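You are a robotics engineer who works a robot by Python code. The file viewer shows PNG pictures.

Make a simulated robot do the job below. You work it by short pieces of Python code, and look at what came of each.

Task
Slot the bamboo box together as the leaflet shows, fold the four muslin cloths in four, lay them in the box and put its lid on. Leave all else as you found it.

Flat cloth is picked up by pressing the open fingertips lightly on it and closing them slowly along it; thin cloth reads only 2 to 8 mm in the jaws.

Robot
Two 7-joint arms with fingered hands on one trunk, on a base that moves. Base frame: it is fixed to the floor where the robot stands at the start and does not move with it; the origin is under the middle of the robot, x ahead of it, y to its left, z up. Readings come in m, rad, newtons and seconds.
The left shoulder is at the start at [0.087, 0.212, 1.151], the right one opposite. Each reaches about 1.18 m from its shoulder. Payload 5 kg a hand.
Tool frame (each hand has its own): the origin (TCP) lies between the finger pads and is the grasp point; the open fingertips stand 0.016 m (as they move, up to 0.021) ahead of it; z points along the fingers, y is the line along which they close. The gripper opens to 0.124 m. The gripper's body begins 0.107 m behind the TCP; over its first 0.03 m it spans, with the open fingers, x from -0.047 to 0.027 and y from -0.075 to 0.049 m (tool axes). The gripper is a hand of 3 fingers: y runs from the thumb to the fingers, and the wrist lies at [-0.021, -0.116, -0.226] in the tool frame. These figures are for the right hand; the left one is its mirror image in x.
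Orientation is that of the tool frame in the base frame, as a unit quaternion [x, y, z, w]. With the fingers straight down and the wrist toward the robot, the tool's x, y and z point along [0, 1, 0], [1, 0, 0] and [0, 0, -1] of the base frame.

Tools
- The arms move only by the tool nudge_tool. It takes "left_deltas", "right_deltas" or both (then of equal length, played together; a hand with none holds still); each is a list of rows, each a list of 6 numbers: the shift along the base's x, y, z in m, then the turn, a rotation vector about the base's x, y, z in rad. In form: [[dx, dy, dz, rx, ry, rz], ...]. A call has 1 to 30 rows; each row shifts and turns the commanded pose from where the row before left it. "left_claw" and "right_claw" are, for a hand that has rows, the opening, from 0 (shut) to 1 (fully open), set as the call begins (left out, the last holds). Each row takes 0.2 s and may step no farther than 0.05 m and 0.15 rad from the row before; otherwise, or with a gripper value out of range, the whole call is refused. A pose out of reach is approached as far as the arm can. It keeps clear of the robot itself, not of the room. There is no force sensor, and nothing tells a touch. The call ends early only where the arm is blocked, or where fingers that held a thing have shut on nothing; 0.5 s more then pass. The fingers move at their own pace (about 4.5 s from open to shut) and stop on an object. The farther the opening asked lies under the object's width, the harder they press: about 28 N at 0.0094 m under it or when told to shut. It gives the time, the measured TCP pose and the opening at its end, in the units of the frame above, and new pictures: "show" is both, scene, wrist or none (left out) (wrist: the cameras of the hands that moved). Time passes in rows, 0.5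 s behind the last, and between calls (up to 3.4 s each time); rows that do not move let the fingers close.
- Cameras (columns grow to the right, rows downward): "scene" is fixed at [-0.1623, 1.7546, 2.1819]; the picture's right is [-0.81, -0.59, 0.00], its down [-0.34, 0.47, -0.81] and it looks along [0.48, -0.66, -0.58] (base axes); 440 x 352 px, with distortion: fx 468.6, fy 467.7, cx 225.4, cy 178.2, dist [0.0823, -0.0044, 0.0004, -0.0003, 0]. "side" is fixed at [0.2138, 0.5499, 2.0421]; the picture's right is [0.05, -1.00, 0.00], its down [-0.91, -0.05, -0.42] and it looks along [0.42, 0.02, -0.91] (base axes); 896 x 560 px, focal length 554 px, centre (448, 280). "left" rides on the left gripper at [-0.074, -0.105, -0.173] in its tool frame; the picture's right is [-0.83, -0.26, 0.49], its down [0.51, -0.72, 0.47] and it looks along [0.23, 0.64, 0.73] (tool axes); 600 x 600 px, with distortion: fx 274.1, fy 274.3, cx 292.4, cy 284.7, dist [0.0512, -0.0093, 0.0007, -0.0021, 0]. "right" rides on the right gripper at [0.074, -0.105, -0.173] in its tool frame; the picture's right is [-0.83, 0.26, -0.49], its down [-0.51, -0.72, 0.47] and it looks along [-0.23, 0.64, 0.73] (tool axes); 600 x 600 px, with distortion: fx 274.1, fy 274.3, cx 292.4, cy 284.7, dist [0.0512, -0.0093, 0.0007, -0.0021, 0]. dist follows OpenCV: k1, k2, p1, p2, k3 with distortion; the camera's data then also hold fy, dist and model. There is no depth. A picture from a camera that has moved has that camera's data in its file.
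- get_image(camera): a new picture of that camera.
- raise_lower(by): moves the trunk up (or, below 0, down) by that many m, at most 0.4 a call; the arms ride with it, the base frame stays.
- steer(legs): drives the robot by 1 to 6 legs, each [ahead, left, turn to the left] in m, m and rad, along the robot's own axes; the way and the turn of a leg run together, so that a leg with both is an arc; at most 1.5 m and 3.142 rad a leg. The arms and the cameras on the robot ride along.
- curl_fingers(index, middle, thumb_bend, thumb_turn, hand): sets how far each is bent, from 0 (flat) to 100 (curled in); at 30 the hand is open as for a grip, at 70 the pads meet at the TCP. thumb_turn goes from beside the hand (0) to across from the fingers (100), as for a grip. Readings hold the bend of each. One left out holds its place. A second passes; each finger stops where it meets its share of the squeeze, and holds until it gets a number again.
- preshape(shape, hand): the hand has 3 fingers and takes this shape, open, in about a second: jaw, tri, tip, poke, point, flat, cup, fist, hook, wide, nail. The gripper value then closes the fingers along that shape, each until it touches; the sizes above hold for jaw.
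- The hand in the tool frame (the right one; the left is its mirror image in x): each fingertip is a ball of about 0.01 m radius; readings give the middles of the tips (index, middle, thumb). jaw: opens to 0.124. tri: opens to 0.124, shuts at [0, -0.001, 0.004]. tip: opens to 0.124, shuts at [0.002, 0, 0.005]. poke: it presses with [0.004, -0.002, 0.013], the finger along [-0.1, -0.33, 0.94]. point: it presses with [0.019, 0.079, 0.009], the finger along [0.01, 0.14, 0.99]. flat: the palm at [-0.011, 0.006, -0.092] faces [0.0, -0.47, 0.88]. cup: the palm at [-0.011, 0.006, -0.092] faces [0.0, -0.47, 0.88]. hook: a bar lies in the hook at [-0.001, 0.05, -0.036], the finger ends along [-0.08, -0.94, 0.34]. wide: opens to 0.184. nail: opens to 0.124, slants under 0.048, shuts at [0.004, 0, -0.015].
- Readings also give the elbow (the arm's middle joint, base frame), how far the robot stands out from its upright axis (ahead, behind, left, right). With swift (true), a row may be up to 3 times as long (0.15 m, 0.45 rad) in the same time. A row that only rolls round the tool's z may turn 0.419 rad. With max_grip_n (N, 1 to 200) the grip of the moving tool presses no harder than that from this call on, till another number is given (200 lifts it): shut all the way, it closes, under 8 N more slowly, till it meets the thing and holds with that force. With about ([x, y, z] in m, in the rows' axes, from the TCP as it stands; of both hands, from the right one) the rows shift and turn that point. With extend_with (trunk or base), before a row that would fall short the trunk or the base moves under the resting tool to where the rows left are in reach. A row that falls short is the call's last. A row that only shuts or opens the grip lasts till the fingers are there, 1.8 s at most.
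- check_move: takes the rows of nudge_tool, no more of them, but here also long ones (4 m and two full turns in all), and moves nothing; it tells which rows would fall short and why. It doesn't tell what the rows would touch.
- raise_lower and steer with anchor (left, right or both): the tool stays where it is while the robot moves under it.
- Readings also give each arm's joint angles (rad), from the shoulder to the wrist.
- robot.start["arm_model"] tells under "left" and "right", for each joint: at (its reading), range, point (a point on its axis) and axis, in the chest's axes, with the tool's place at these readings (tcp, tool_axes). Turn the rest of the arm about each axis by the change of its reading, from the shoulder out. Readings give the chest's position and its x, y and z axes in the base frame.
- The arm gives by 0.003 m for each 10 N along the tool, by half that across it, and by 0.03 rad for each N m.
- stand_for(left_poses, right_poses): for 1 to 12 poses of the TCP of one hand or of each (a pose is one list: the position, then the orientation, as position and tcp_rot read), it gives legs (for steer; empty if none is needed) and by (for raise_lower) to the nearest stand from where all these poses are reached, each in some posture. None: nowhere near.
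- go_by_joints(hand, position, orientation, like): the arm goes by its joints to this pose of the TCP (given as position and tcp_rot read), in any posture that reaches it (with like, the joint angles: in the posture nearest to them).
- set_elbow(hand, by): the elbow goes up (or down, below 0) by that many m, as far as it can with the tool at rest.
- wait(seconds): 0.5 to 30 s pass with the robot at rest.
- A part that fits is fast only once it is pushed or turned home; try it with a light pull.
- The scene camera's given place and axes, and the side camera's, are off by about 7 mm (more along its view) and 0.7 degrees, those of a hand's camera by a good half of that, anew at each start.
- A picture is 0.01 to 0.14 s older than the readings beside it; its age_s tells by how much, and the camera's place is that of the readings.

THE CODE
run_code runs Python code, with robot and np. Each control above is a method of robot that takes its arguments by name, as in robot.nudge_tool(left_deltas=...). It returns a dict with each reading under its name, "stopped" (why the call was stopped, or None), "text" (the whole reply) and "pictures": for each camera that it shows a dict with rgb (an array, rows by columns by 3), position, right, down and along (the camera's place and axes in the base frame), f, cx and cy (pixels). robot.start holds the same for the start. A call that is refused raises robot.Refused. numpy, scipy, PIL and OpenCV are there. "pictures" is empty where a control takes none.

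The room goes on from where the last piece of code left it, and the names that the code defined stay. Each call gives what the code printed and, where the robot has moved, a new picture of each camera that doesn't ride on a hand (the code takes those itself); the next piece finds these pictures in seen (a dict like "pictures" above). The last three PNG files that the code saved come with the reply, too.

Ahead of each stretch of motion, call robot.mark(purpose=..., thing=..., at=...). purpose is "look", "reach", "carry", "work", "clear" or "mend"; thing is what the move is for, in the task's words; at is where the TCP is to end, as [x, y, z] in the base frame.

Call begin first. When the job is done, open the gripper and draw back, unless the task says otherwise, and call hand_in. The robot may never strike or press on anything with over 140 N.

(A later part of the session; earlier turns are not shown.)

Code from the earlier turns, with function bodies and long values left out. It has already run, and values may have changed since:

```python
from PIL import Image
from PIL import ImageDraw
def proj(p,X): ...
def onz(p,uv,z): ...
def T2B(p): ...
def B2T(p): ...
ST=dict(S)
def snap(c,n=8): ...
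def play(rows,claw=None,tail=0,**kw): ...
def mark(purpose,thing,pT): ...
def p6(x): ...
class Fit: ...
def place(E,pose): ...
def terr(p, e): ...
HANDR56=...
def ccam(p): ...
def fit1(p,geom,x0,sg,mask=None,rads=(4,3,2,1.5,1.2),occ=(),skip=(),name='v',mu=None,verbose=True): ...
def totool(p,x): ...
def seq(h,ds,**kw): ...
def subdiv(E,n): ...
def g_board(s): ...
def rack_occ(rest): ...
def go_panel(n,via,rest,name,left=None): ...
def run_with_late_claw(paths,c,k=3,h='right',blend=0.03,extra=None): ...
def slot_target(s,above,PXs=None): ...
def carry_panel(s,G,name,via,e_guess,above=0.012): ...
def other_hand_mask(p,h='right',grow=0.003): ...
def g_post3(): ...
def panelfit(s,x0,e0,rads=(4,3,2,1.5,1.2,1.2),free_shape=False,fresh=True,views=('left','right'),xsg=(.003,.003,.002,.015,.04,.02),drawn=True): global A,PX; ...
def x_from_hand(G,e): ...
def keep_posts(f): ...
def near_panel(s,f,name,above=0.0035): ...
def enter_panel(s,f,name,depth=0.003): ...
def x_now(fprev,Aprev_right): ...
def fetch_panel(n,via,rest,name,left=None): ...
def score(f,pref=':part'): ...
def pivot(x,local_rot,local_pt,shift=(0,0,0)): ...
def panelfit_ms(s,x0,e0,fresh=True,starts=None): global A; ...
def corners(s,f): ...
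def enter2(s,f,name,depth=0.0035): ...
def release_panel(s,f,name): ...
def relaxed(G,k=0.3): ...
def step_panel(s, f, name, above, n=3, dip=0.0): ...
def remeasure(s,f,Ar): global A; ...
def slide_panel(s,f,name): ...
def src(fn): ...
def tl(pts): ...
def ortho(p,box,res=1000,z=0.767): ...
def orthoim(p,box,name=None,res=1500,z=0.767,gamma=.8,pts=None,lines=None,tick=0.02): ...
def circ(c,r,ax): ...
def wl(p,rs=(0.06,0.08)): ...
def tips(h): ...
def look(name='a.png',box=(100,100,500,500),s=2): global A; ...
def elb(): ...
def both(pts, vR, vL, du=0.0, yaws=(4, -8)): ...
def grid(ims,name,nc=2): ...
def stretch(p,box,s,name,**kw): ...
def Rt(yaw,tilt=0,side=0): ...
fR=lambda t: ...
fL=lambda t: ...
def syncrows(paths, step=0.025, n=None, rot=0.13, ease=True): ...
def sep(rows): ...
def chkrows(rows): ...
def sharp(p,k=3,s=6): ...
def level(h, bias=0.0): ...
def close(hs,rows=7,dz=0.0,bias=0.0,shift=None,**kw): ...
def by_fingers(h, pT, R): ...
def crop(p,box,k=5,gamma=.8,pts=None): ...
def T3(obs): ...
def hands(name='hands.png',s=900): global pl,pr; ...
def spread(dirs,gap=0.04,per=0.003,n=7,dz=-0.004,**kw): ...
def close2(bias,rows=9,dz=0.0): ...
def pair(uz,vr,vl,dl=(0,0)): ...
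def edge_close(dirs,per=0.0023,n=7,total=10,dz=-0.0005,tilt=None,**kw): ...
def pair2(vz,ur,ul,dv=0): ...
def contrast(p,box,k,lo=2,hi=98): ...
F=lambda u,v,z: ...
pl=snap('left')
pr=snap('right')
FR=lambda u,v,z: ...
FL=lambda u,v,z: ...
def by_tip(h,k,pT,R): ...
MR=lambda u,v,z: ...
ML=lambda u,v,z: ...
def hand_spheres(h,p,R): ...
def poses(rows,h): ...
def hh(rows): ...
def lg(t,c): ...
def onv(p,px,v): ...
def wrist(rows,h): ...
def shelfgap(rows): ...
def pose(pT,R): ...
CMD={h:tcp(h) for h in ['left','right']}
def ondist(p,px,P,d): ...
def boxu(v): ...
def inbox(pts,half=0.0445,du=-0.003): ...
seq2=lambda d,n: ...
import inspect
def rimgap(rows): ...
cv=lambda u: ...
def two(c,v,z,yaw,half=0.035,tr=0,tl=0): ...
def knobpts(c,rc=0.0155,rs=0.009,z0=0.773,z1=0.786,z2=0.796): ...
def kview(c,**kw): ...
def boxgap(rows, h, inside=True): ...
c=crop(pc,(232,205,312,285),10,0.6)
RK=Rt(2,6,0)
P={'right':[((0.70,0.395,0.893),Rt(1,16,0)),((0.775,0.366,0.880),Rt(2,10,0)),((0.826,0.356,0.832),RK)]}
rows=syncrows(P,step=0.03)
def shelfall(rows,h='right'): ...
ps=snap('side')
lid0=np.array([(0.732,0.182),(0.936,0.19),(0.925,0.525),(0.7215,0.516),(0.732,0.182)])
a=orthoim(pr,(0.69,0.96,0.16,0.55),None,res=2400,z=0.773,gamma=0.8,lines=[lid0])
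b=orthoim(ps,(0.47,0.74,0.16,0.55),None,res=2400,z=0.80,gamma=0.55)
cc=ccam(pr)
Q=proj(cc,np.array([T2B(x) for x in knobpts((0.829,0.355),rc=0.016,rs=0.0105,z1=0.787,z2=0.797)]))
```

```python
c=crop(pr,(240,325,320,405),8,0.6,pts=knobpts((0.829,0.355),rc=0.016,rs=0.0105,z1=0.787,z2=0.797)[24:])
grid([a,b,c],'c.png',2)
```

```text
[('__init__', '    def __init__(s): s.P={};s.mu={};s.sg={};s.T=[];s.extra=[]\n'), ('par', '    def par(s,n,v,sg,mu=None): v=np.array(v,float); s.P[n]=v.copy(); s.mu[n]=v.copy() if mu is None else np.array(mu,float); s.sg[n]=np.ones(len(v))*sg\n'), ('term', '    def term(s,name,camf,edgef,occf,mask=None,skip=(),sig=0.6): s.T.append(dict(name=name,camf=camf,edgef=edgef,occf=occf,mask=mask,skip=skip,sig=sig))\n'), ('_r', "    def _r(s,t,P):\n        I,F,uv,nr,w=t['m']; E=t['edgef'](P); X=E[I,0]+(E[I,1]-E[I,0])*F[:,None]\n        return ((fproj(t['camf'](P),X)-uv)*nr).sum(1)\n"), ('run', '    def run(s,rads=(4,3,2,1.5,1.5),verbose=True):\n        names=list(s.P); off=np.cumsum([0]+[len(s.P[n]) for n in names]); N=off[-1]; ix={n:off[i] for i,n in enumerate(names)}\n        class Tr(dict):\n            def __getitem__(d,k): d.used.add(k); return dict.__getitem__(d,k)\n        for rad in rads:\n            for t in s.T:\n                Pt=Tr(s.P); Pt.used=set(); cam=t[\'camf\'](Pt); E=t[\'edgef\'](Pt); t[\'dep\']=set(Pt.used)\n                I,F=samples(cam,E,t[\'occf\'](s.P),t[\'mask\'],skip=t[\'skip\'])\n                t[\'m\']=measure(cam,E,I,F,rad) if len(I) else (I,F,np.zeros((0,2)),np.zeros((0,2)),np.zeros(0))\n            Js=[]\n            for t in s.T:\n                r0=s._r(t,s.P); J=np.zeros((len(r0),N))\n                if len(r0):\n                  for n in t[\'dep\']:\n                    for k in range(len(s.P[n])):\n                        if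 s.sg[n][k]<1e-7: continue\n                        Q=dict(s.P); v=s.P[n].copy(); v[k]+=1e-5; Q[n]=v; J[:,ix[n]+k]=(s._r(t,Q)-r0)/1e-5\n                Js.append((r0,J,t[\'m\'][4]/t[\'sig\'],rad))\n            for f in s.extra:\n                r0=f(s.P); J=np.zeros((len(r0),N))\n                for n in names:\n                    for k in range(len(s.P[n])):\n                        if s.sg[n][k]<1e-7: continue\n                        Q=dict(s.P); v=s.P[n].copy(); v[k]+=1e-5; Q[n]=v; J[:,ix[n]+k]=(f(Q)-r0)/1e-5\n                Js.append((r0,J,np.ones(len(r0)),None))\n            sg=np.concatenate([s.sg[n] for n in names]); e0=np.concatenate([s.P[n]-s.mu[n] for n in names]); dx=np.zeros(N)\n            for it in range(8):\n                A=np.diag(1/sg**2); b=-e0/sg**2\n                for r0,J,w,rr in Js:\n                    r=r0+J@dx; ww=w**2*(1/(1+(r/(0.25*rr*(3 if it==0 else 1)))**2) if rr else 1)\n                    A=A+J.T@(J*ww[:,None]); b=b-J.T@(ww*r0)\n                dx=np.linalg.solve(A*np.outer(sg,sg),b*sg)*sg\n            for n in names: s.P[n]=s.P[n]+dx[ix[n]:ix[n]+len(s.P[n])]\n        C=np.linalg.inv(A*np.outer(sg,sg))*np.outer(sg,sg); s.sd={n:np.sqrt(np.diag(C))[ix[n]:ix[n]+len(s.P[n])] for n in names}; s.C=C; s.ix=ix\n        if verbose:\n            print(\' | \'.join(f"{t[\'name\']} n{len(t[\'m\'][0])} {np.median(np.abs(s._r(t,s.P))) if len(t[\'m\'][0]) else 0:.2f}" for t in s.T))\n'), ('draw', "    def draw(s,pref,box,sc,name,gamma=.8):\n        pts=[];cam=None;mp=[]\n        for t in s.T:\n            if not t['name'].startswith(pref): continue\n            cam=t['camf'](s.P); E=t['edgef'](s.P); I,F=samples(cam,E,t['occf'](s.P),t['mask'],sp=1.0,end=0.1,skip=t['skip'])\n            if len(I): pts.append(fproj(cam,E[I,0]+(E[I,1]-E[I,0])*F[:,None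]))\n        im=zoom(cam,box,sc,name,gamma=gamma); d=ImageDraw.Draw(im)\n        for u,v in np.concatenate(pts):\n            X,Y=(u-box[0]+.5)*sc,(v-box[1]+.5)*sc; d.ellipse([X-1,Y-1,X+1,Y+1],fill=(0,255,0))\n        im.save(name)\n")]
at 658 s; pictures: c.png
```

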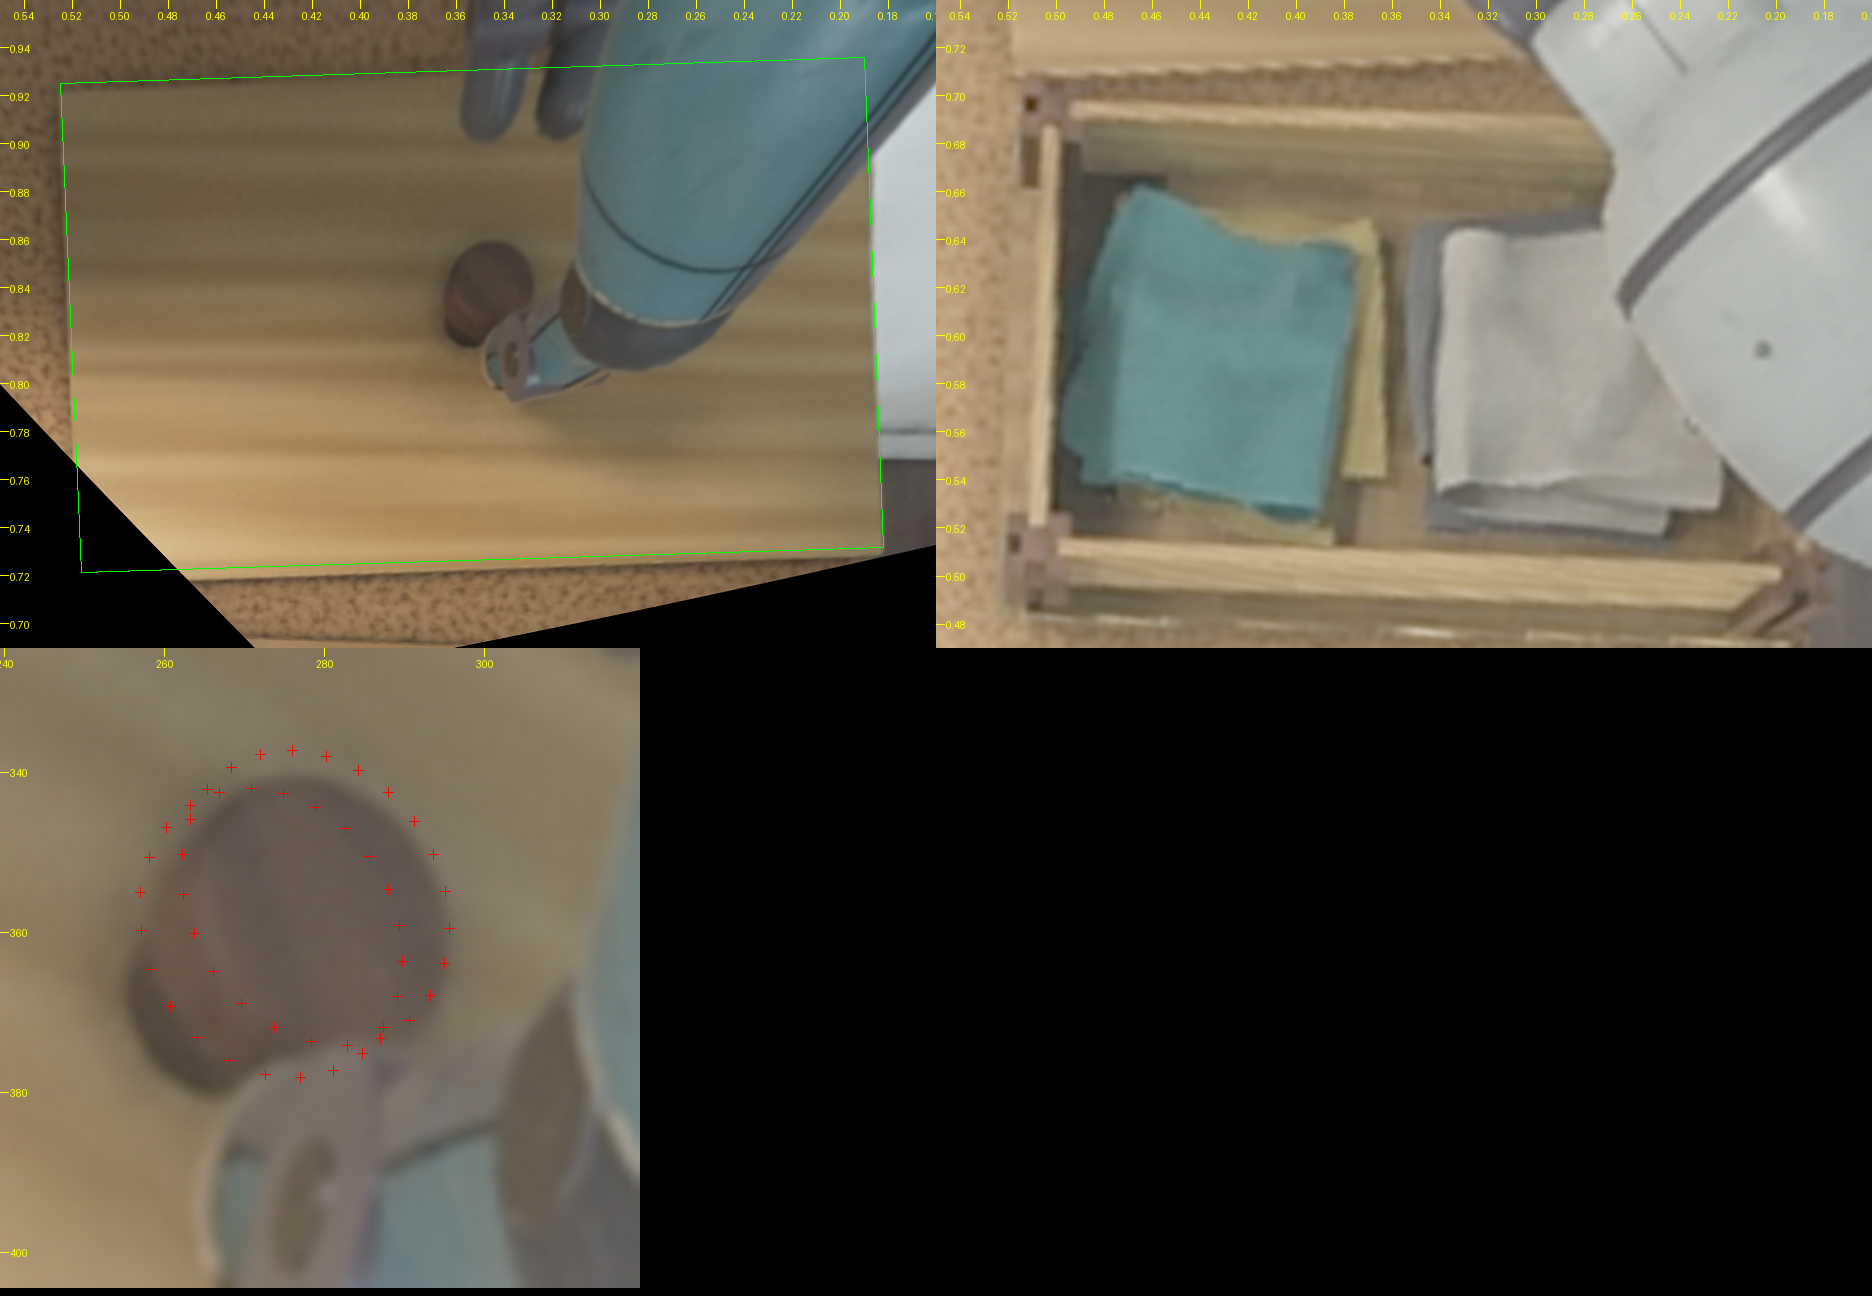

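```python
a=crop(pl,(270,165,380,265),9,0.7); b=crop(pr,(130,190,180,240),18,0.8); 
p2=lg(636.8,'left'); c=crop(p2,(130,380,290,480),6,0.7)
p3=lg(652.8,'right'); d=crop(p3,(220,195,300,300),9,0.7)
grid([a,b,c,d],'c.png',2)
```

```text
at 658 s; pictures: c.png
```

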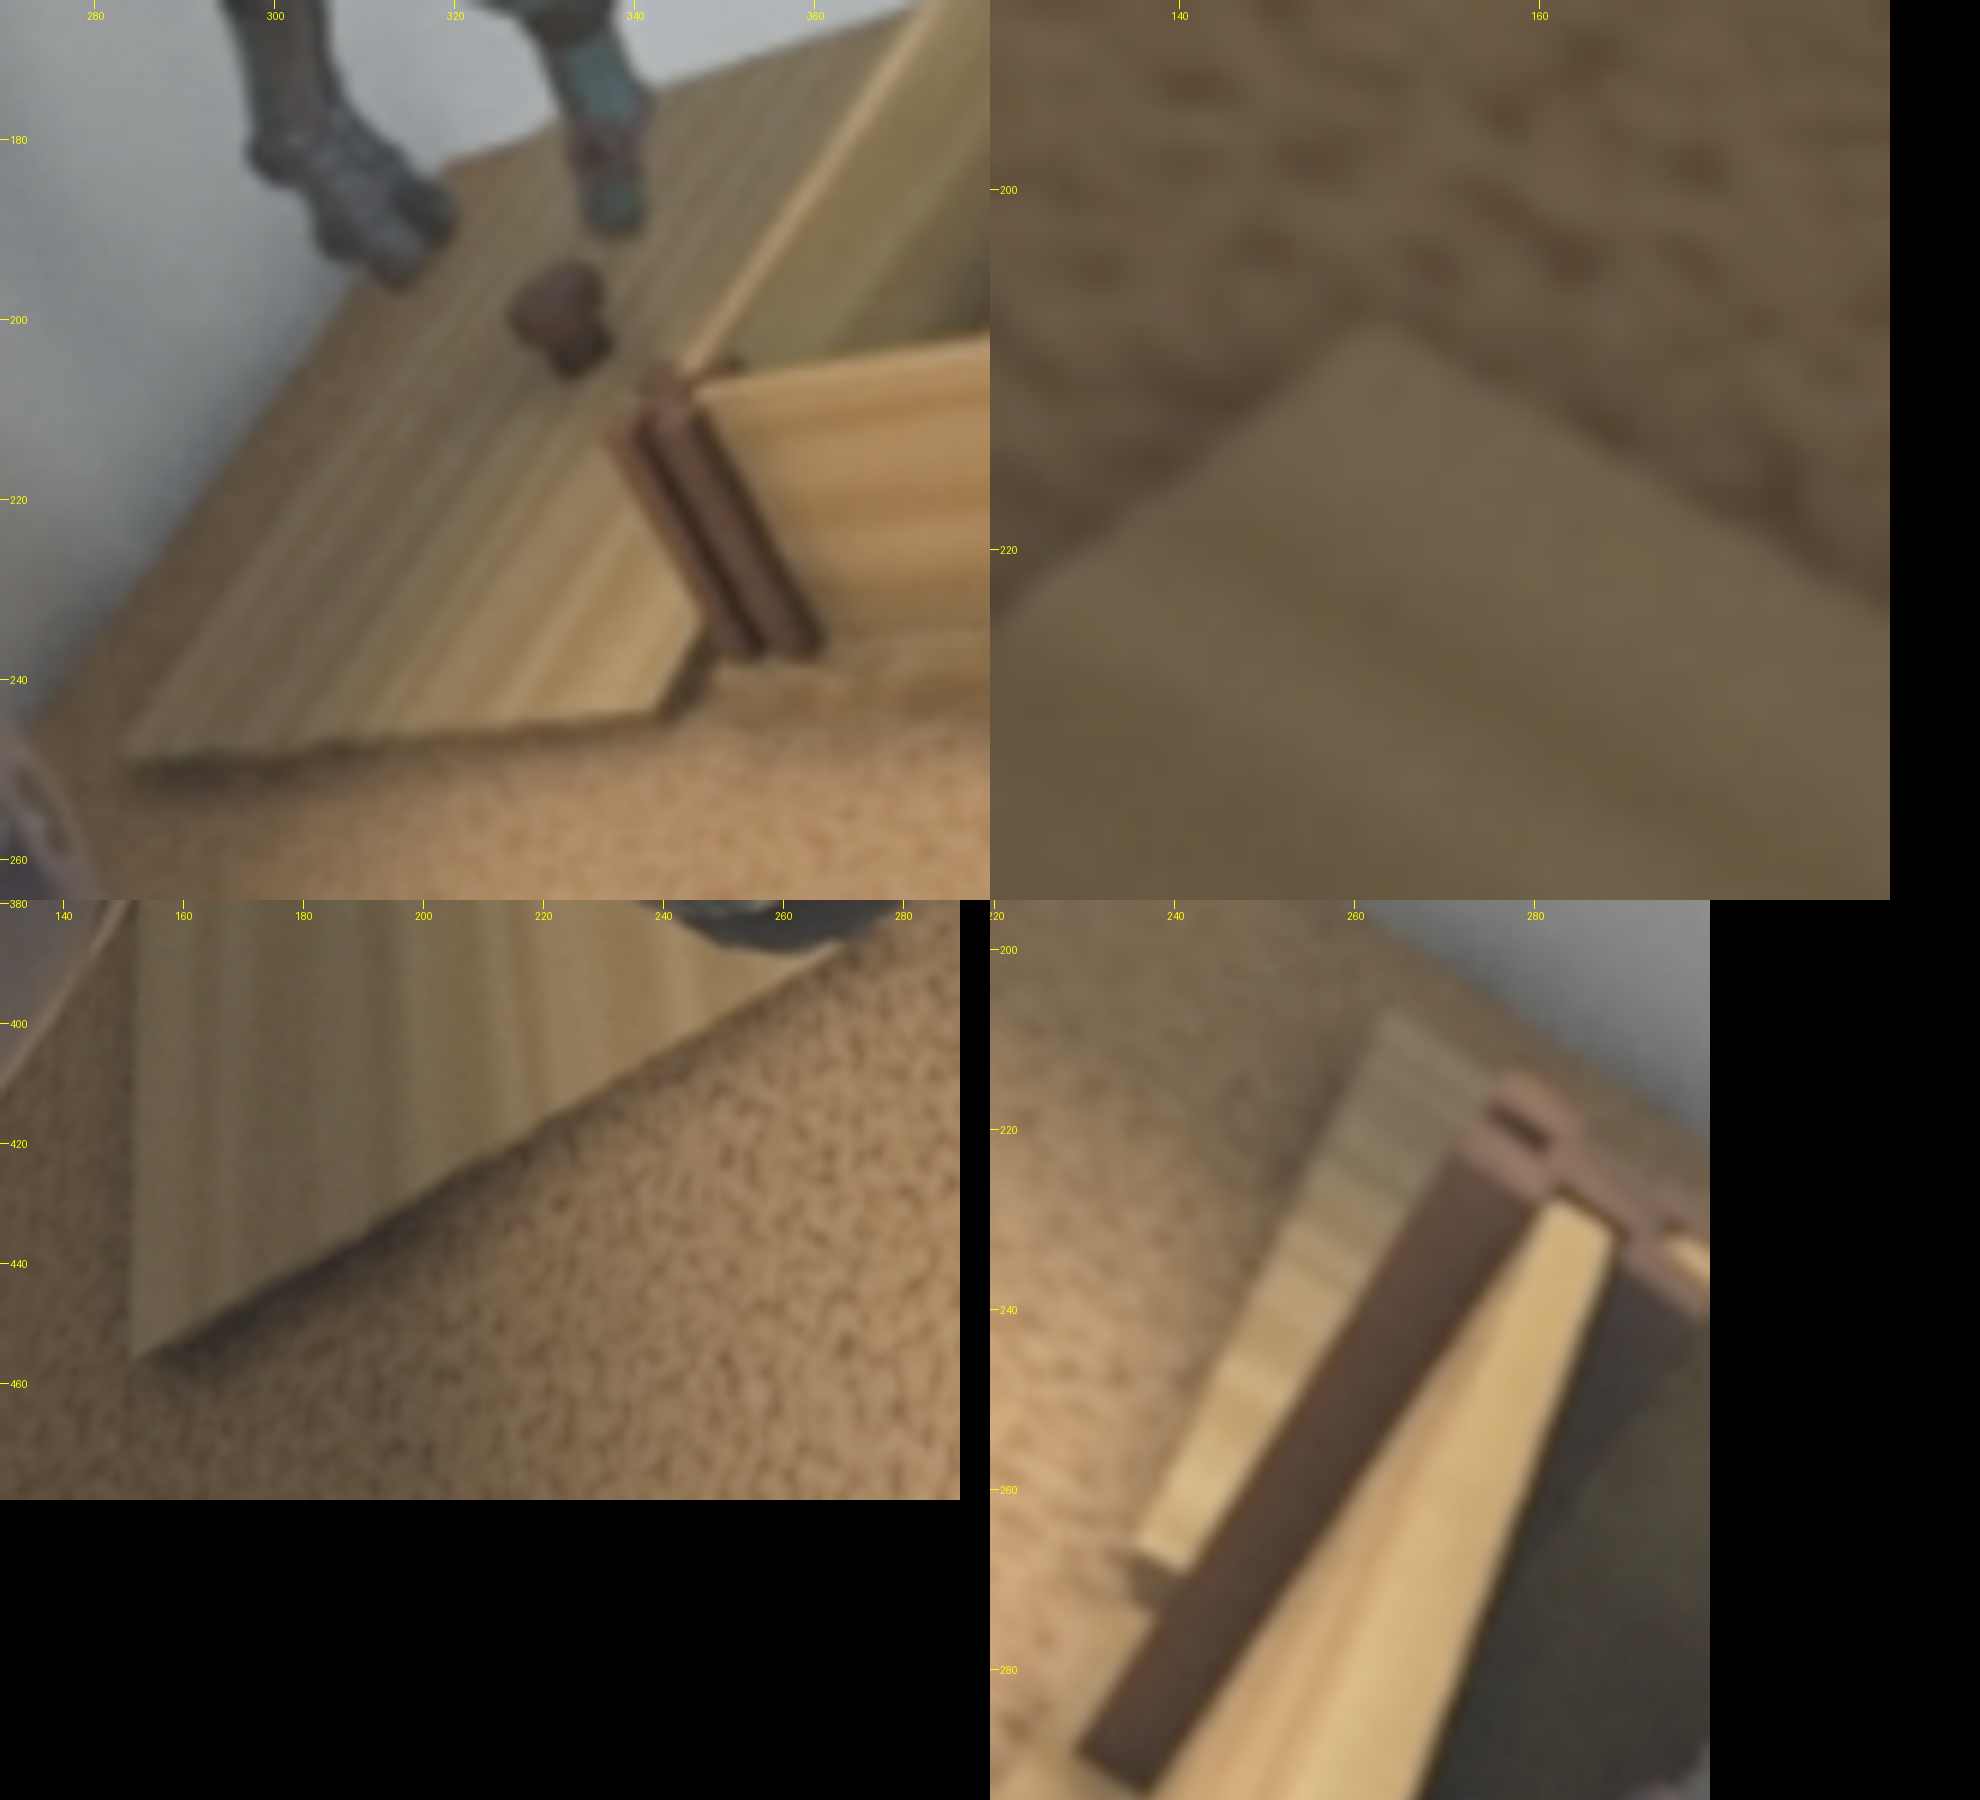

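```python
print('FL',T3([(pr,(151,206.7)),(pl,(282.5,249)),(p2,(152,456.3)),(p3,(263.5,206.5))]))
print('FL rr',T3([(pr,(151,206.7)),(p3,(263.5,206.5))]))
print('NL',T3([(pl,(342.5,243.3)),(p3,(235.5,266))]))
print('knob top',T3([(pl,(330.5,197.5)),(pr,(278.7,357.5))]))
a=crop(pr,(0,440,120,520),8,0.8); b=crop(pr,(340,520,460,600),8,0.8)
pc=snap('scene'); c=crop(pc,(180,200,260,270),12,0.7)
ps=snap('side'); d=crop(ps,(100,190,260,280),6,0.9)
grid([a,b,c,d],'c.png',2)
```

```text
FL (array([0.9171, 0.5264, 0.7742]), [array([-3.5,  1.5]), array([-0.4, -0.2]), array([-4.1, -1.2]), array([-1.4,  1.7])])
FL rr (array([0.9196, 0.5253, 0.7766]), [array([-0.4, -0.7]), array([0.2, 0.4])])
NL (array([0.7118, 0.5196, 0.7755]), [array([-0.7, -0.7]), array([-1.6,  1.6])])
knob top (array([0.8248, 0.3549, 0.7982]), [array([-0.4,  0.1]), array([0.1, 1.3])])
at 658 s; pictures: c.png
```

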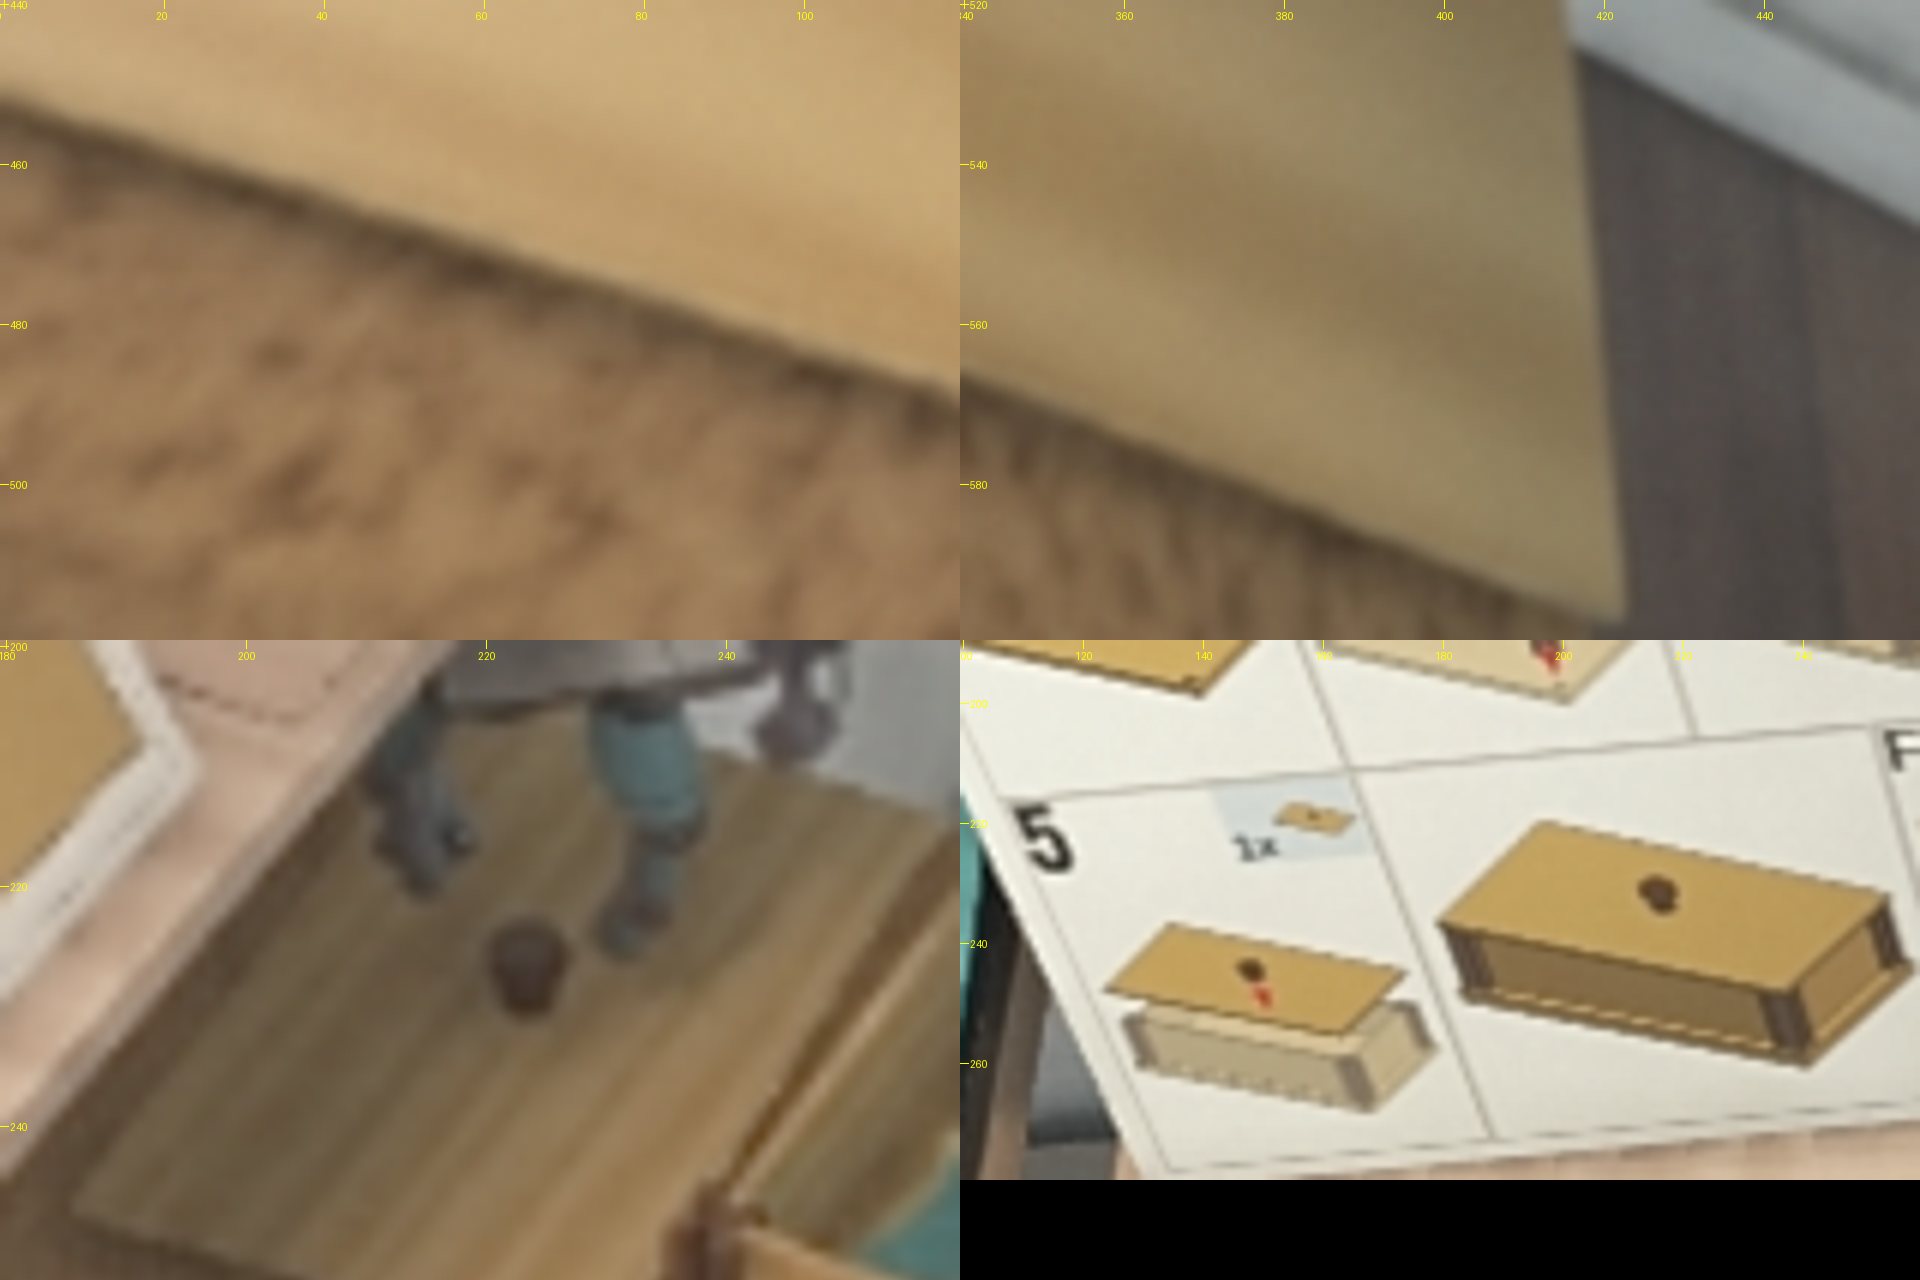

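```python
def g_lid(s):
    a,b,t=s[0]/2,s[1]/2,s[2]
    C=[(a,b),(-a,b),(-a,-b),(a,-b)]
    E=[((*C[i],0),(*C[(i+1)%4],0)) for i in range(4)]
    Eb=[((*C[i],-t),(*C[(i+1)%4],-t)) for i in range(4)]
    return subdiv(E+Eb,[4,6,4,6]*2),[((-a,-b,-t),(a,b,0)),((-0.016,-0.016,0),(0.016,0.016,0.023))]
def polymask(poly,grow=4):
    im=Image.new('L',(600,600),0); ImageDraw.Draw(im).polygon(poly,fill=255); m=np.array(im)>0
    from scipy.ndimage import binary_dilation
    return binary_dilation(m,iterations=grow)
mH=polymask(HANDR56)
BOXOCC=[(p6(np.array([0.586,0.3527,0.853,0,0,-0.034])),[((-0.103,-0.168,-0.088),(0.103,0.168,0))])]
f=Fit(); f.par('x',[0.826,0.354,0.775,0,0,0.035],[.004,.004,.002,.002,.002,.02]); f.par('s',[0.204,0.334,0.004],[.003,.003,.001])
vs={'r0':pr,'r1':lg(655.8,'right'),'r2':lg(649.2,'right'),'r3':lg(645.5,'right'),'r4':lg(636.8,'right'),'side':snap('side')}
for k,p in vs.items():
    cam=ccam(p); f.par('e'+k,np.zeros(6),np.repeat((.0015,.003),3) if k!='r0' else np.repeat((1e-8,1e-8),3))
    if k=='side': continue
    f.term(k,lambda P,cam=cam,k=k:terr(cam,P['e'+k]),lambda P:place(g_lid(P['s'])[0],p6(P['x'])),lambda P:[(p6(P['x']),g_lid(P['s'])[1])]+BOXOCC,mH if k in('r0','r1','r2') else mH|polymask([(350,400),(600,380),(600,540),(380,520)]))
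f.run((6,4,3,2,1.5))
print(f.P['x'],f.sd['x'],f.P['s'],f.sd['s'])
f.draw('r0',(0,180,460,600),3,'c.png')
print(B2T(onz(ccam(pr),np.array([(278.7,357.5)]),0.798)[0]))
```

```text
r0 n490 0.20 | r1 n54 0.13 | r2 n51 0.09 | r3 n35 0.07 | r4 n27 0.08
[ 0.8243  0.3546  0.7752 -0.0002 -0.001   0.0362] [0.0006 0.0004 0.001  0.0016 0.0014 0.0003] [0.2034 0.3328 0.0011] [0.001  0.0016 0.0004]
[0.826  0.3553 0.798 ]
at 658 s; pictures: c.png
```

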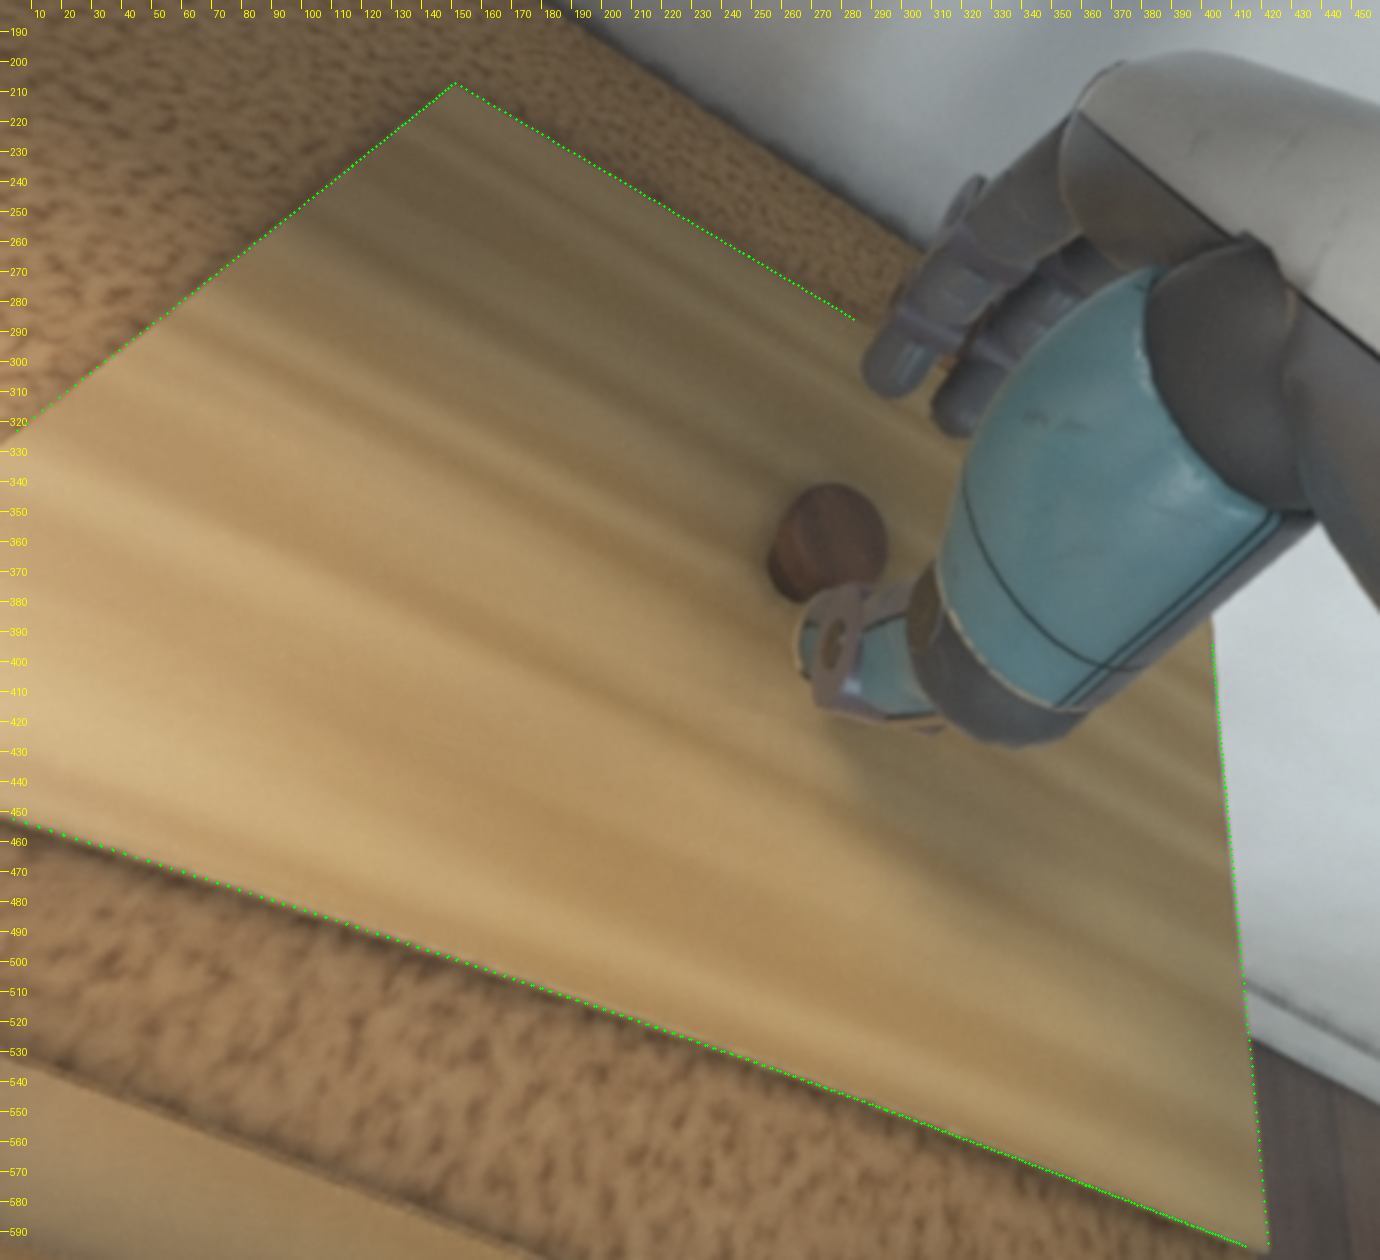

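```python
RK=Rt(2,4,0); G0=(0.8248,0.357,0.7925)
save=dict(CMD); CMD['right']=(T2B(G0),RK)
Rb=Rt(-2,4,0)
tr=syncrows({'right':[((0.820,0.357,0.815),Rt(1,4,0)),((0.800,0.356,0.855),Rt(-1.5,4,0)),((0.792,0.356,0.886),Rb),((0.76,0.356,0.897),Rb),((0.60,0.355,0.895),Rb)]},step=0.012)
print(shelfall(tr)); CMD.update(save)
rows=syncrows({'right':[((0.8248,0.357,0.805),RK),(G0,RK)]},step=0.012)
if chkrows(rows):
    play(rows); print(tips('right').round(4).tolist()); hands()
    a=crop(pr,(230,280,360,430),6,0.6); b=crop(pl,(290,165,370,225),10,0.7); grid([a,b],'c.png',2)
```

```text
[0.043 0.04  0.038 0.039 0.04  0.036 0.033 0.029 0.026 0.021 0.019 0.022 0.029 0.038 0.046 0.051 0.056 0.063 0.07  0.079 0.087 0.096 0.106 0.116 0.126 0.136
 0.144 0.148]
3 rows ok
right uvz [0.8242 0.3578 0.7937] meas-cmd mm [-0.6  0.8  1.2] deg [ 0.25 -0.09  0.09] gap 0.0542 t 659.3
[[0.8604, 0.3687, 0.7913], [0.8621, 0.3433, 0.7915], [0.7868, 0.3564, 0.7873]]
at 659 s; pictures: scene, side, hands.png, c.png
```

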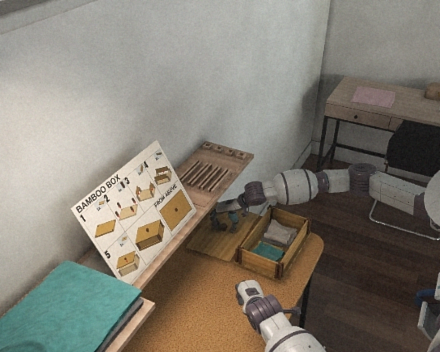

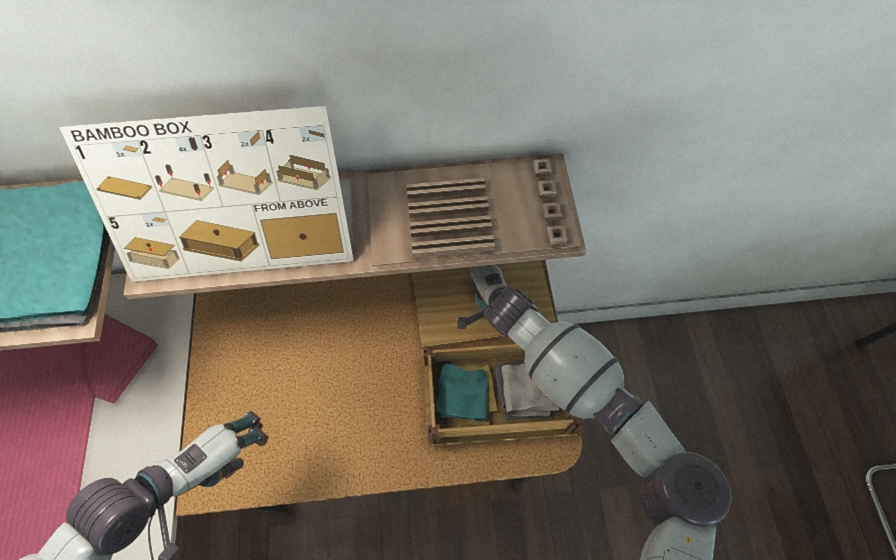

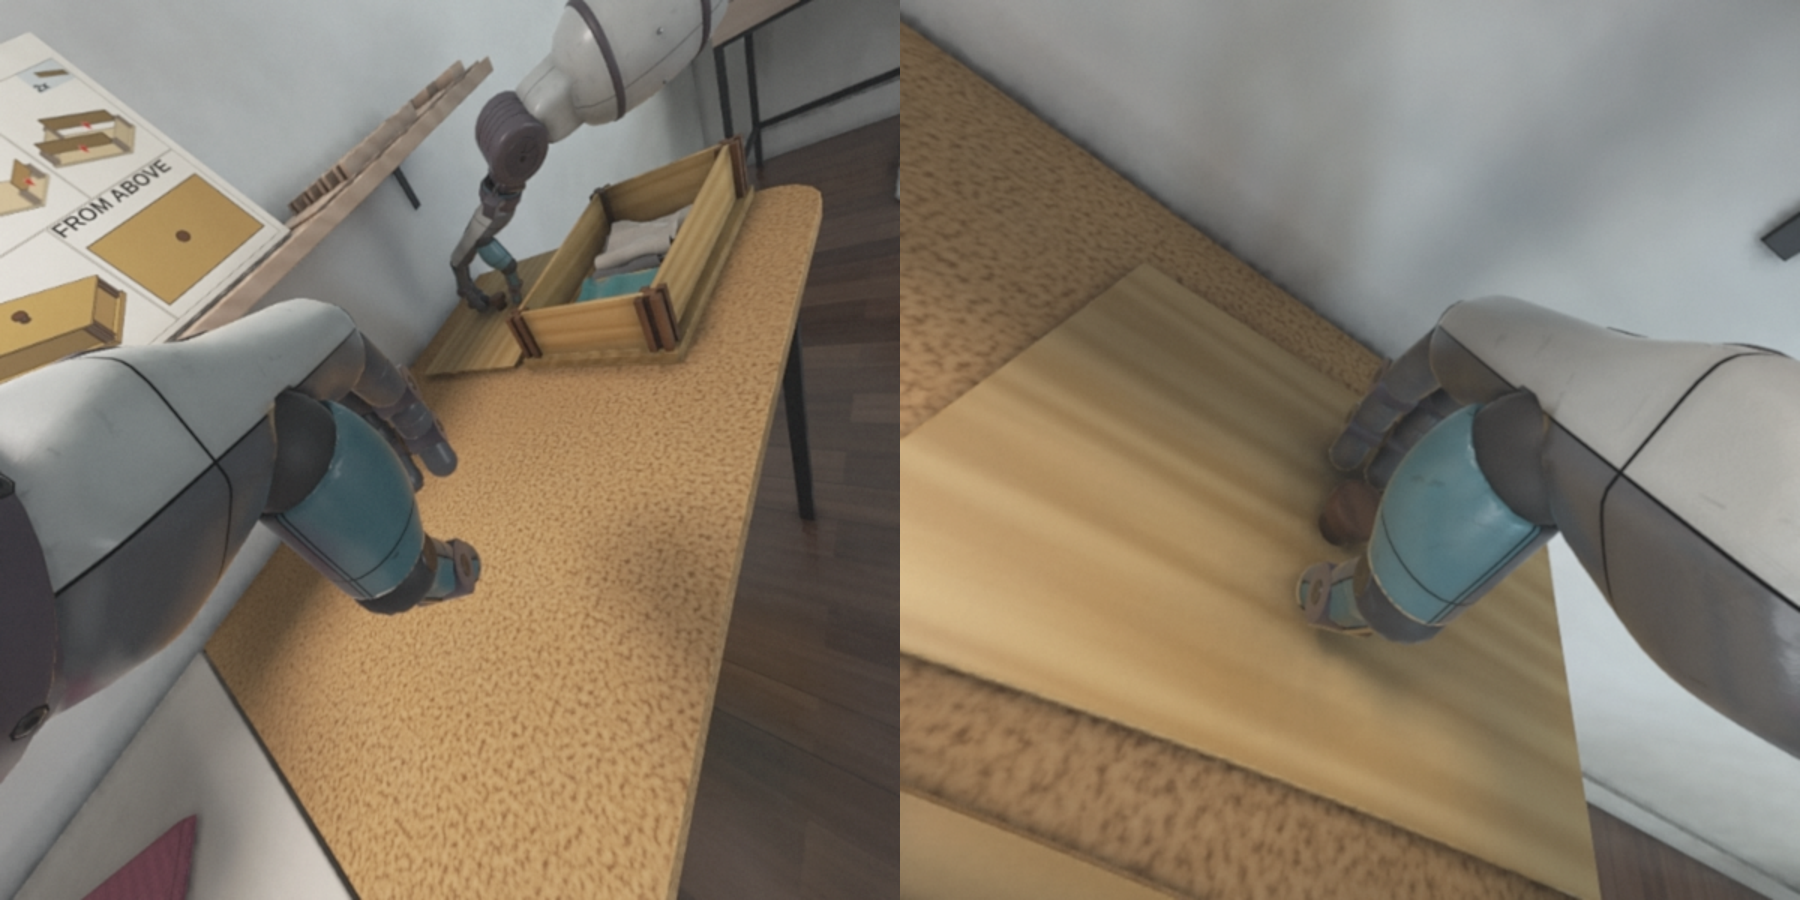

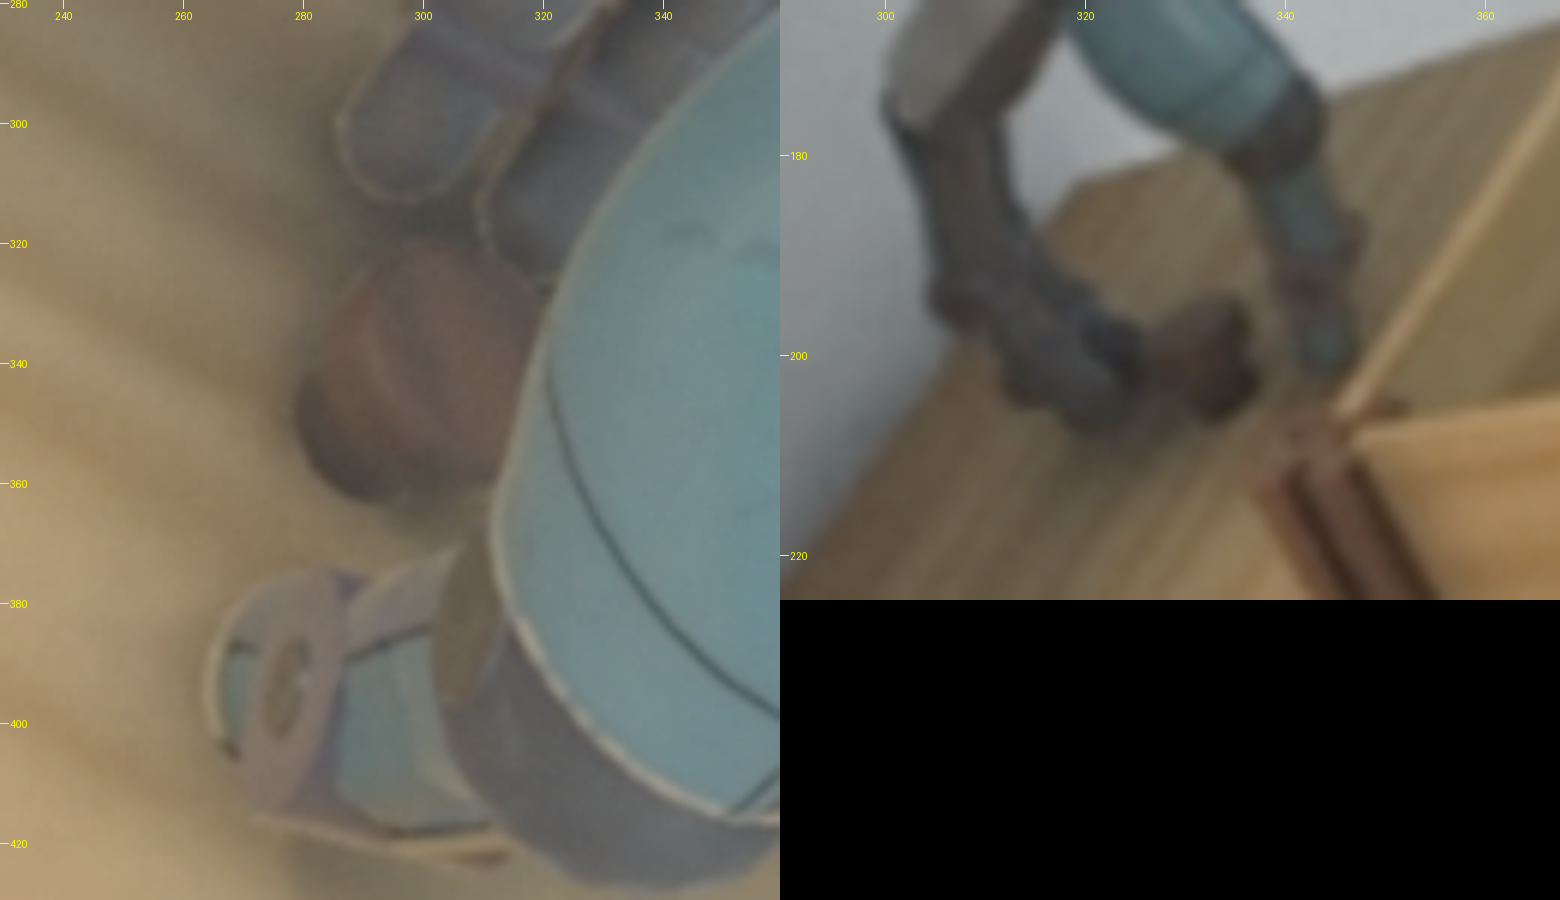

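```python
z=np.zeros((7,6)); z[0,2]=-0.001
play({'right':z},claw={'right':0},max_grip_n=30)
print(tips('right').round(4).tolist(),ST['right_bend']); hands()
LS=np.array([0.2034,0.3328,0.0011])
def lidfit(p,x0,sg=(.004,.004,.003,.02,.02,.02),rads=(6,4,3,2,1.5),occ=(),verbose=True):
    f=Fit(); f.par('x',x0,sg); cam=ccam(p)
    f.term('r',lambda P:cam,lambda P:place(g_lid(LS)[0][:20],p6(P['x'])),lambda P:list(occ),mH); f.run(rads,verbose); return f
f=lidfit(pr,[0.8243,0.3546,0.7752,0,0,0.036]); print(f.P['x'],f.sd['x']); f.draw('r',(0,150,480,600),3,'c.png')
Glid=totool(pr,f.P['x']); print(Glid[0])
```

```text
right uvz [0.8247 0.3575 0.7931] meas-cmd mm [-0.1  0.5  1.6] deg [ 0.34 -0.01  0.1 ] gap 0.0275 t 661.1
[[0.8508, 0.3668, 0.7897], [0.8502, 0.342, 0.7905], [0.8045, 0.3568, 0.789]] [59.0, 60.0, 63.0, 100.0]
r n326 0.26
[ 0.8265  0.3535  0.7753  0.0079 -0.0023  0.0388] [0.     0.0001 0.0001 0.0012 0.0013 0.0004]
[-0.0042  0.0004  0.0179]
at 661 s; pictures: scene, side, hands.png, c.png
```

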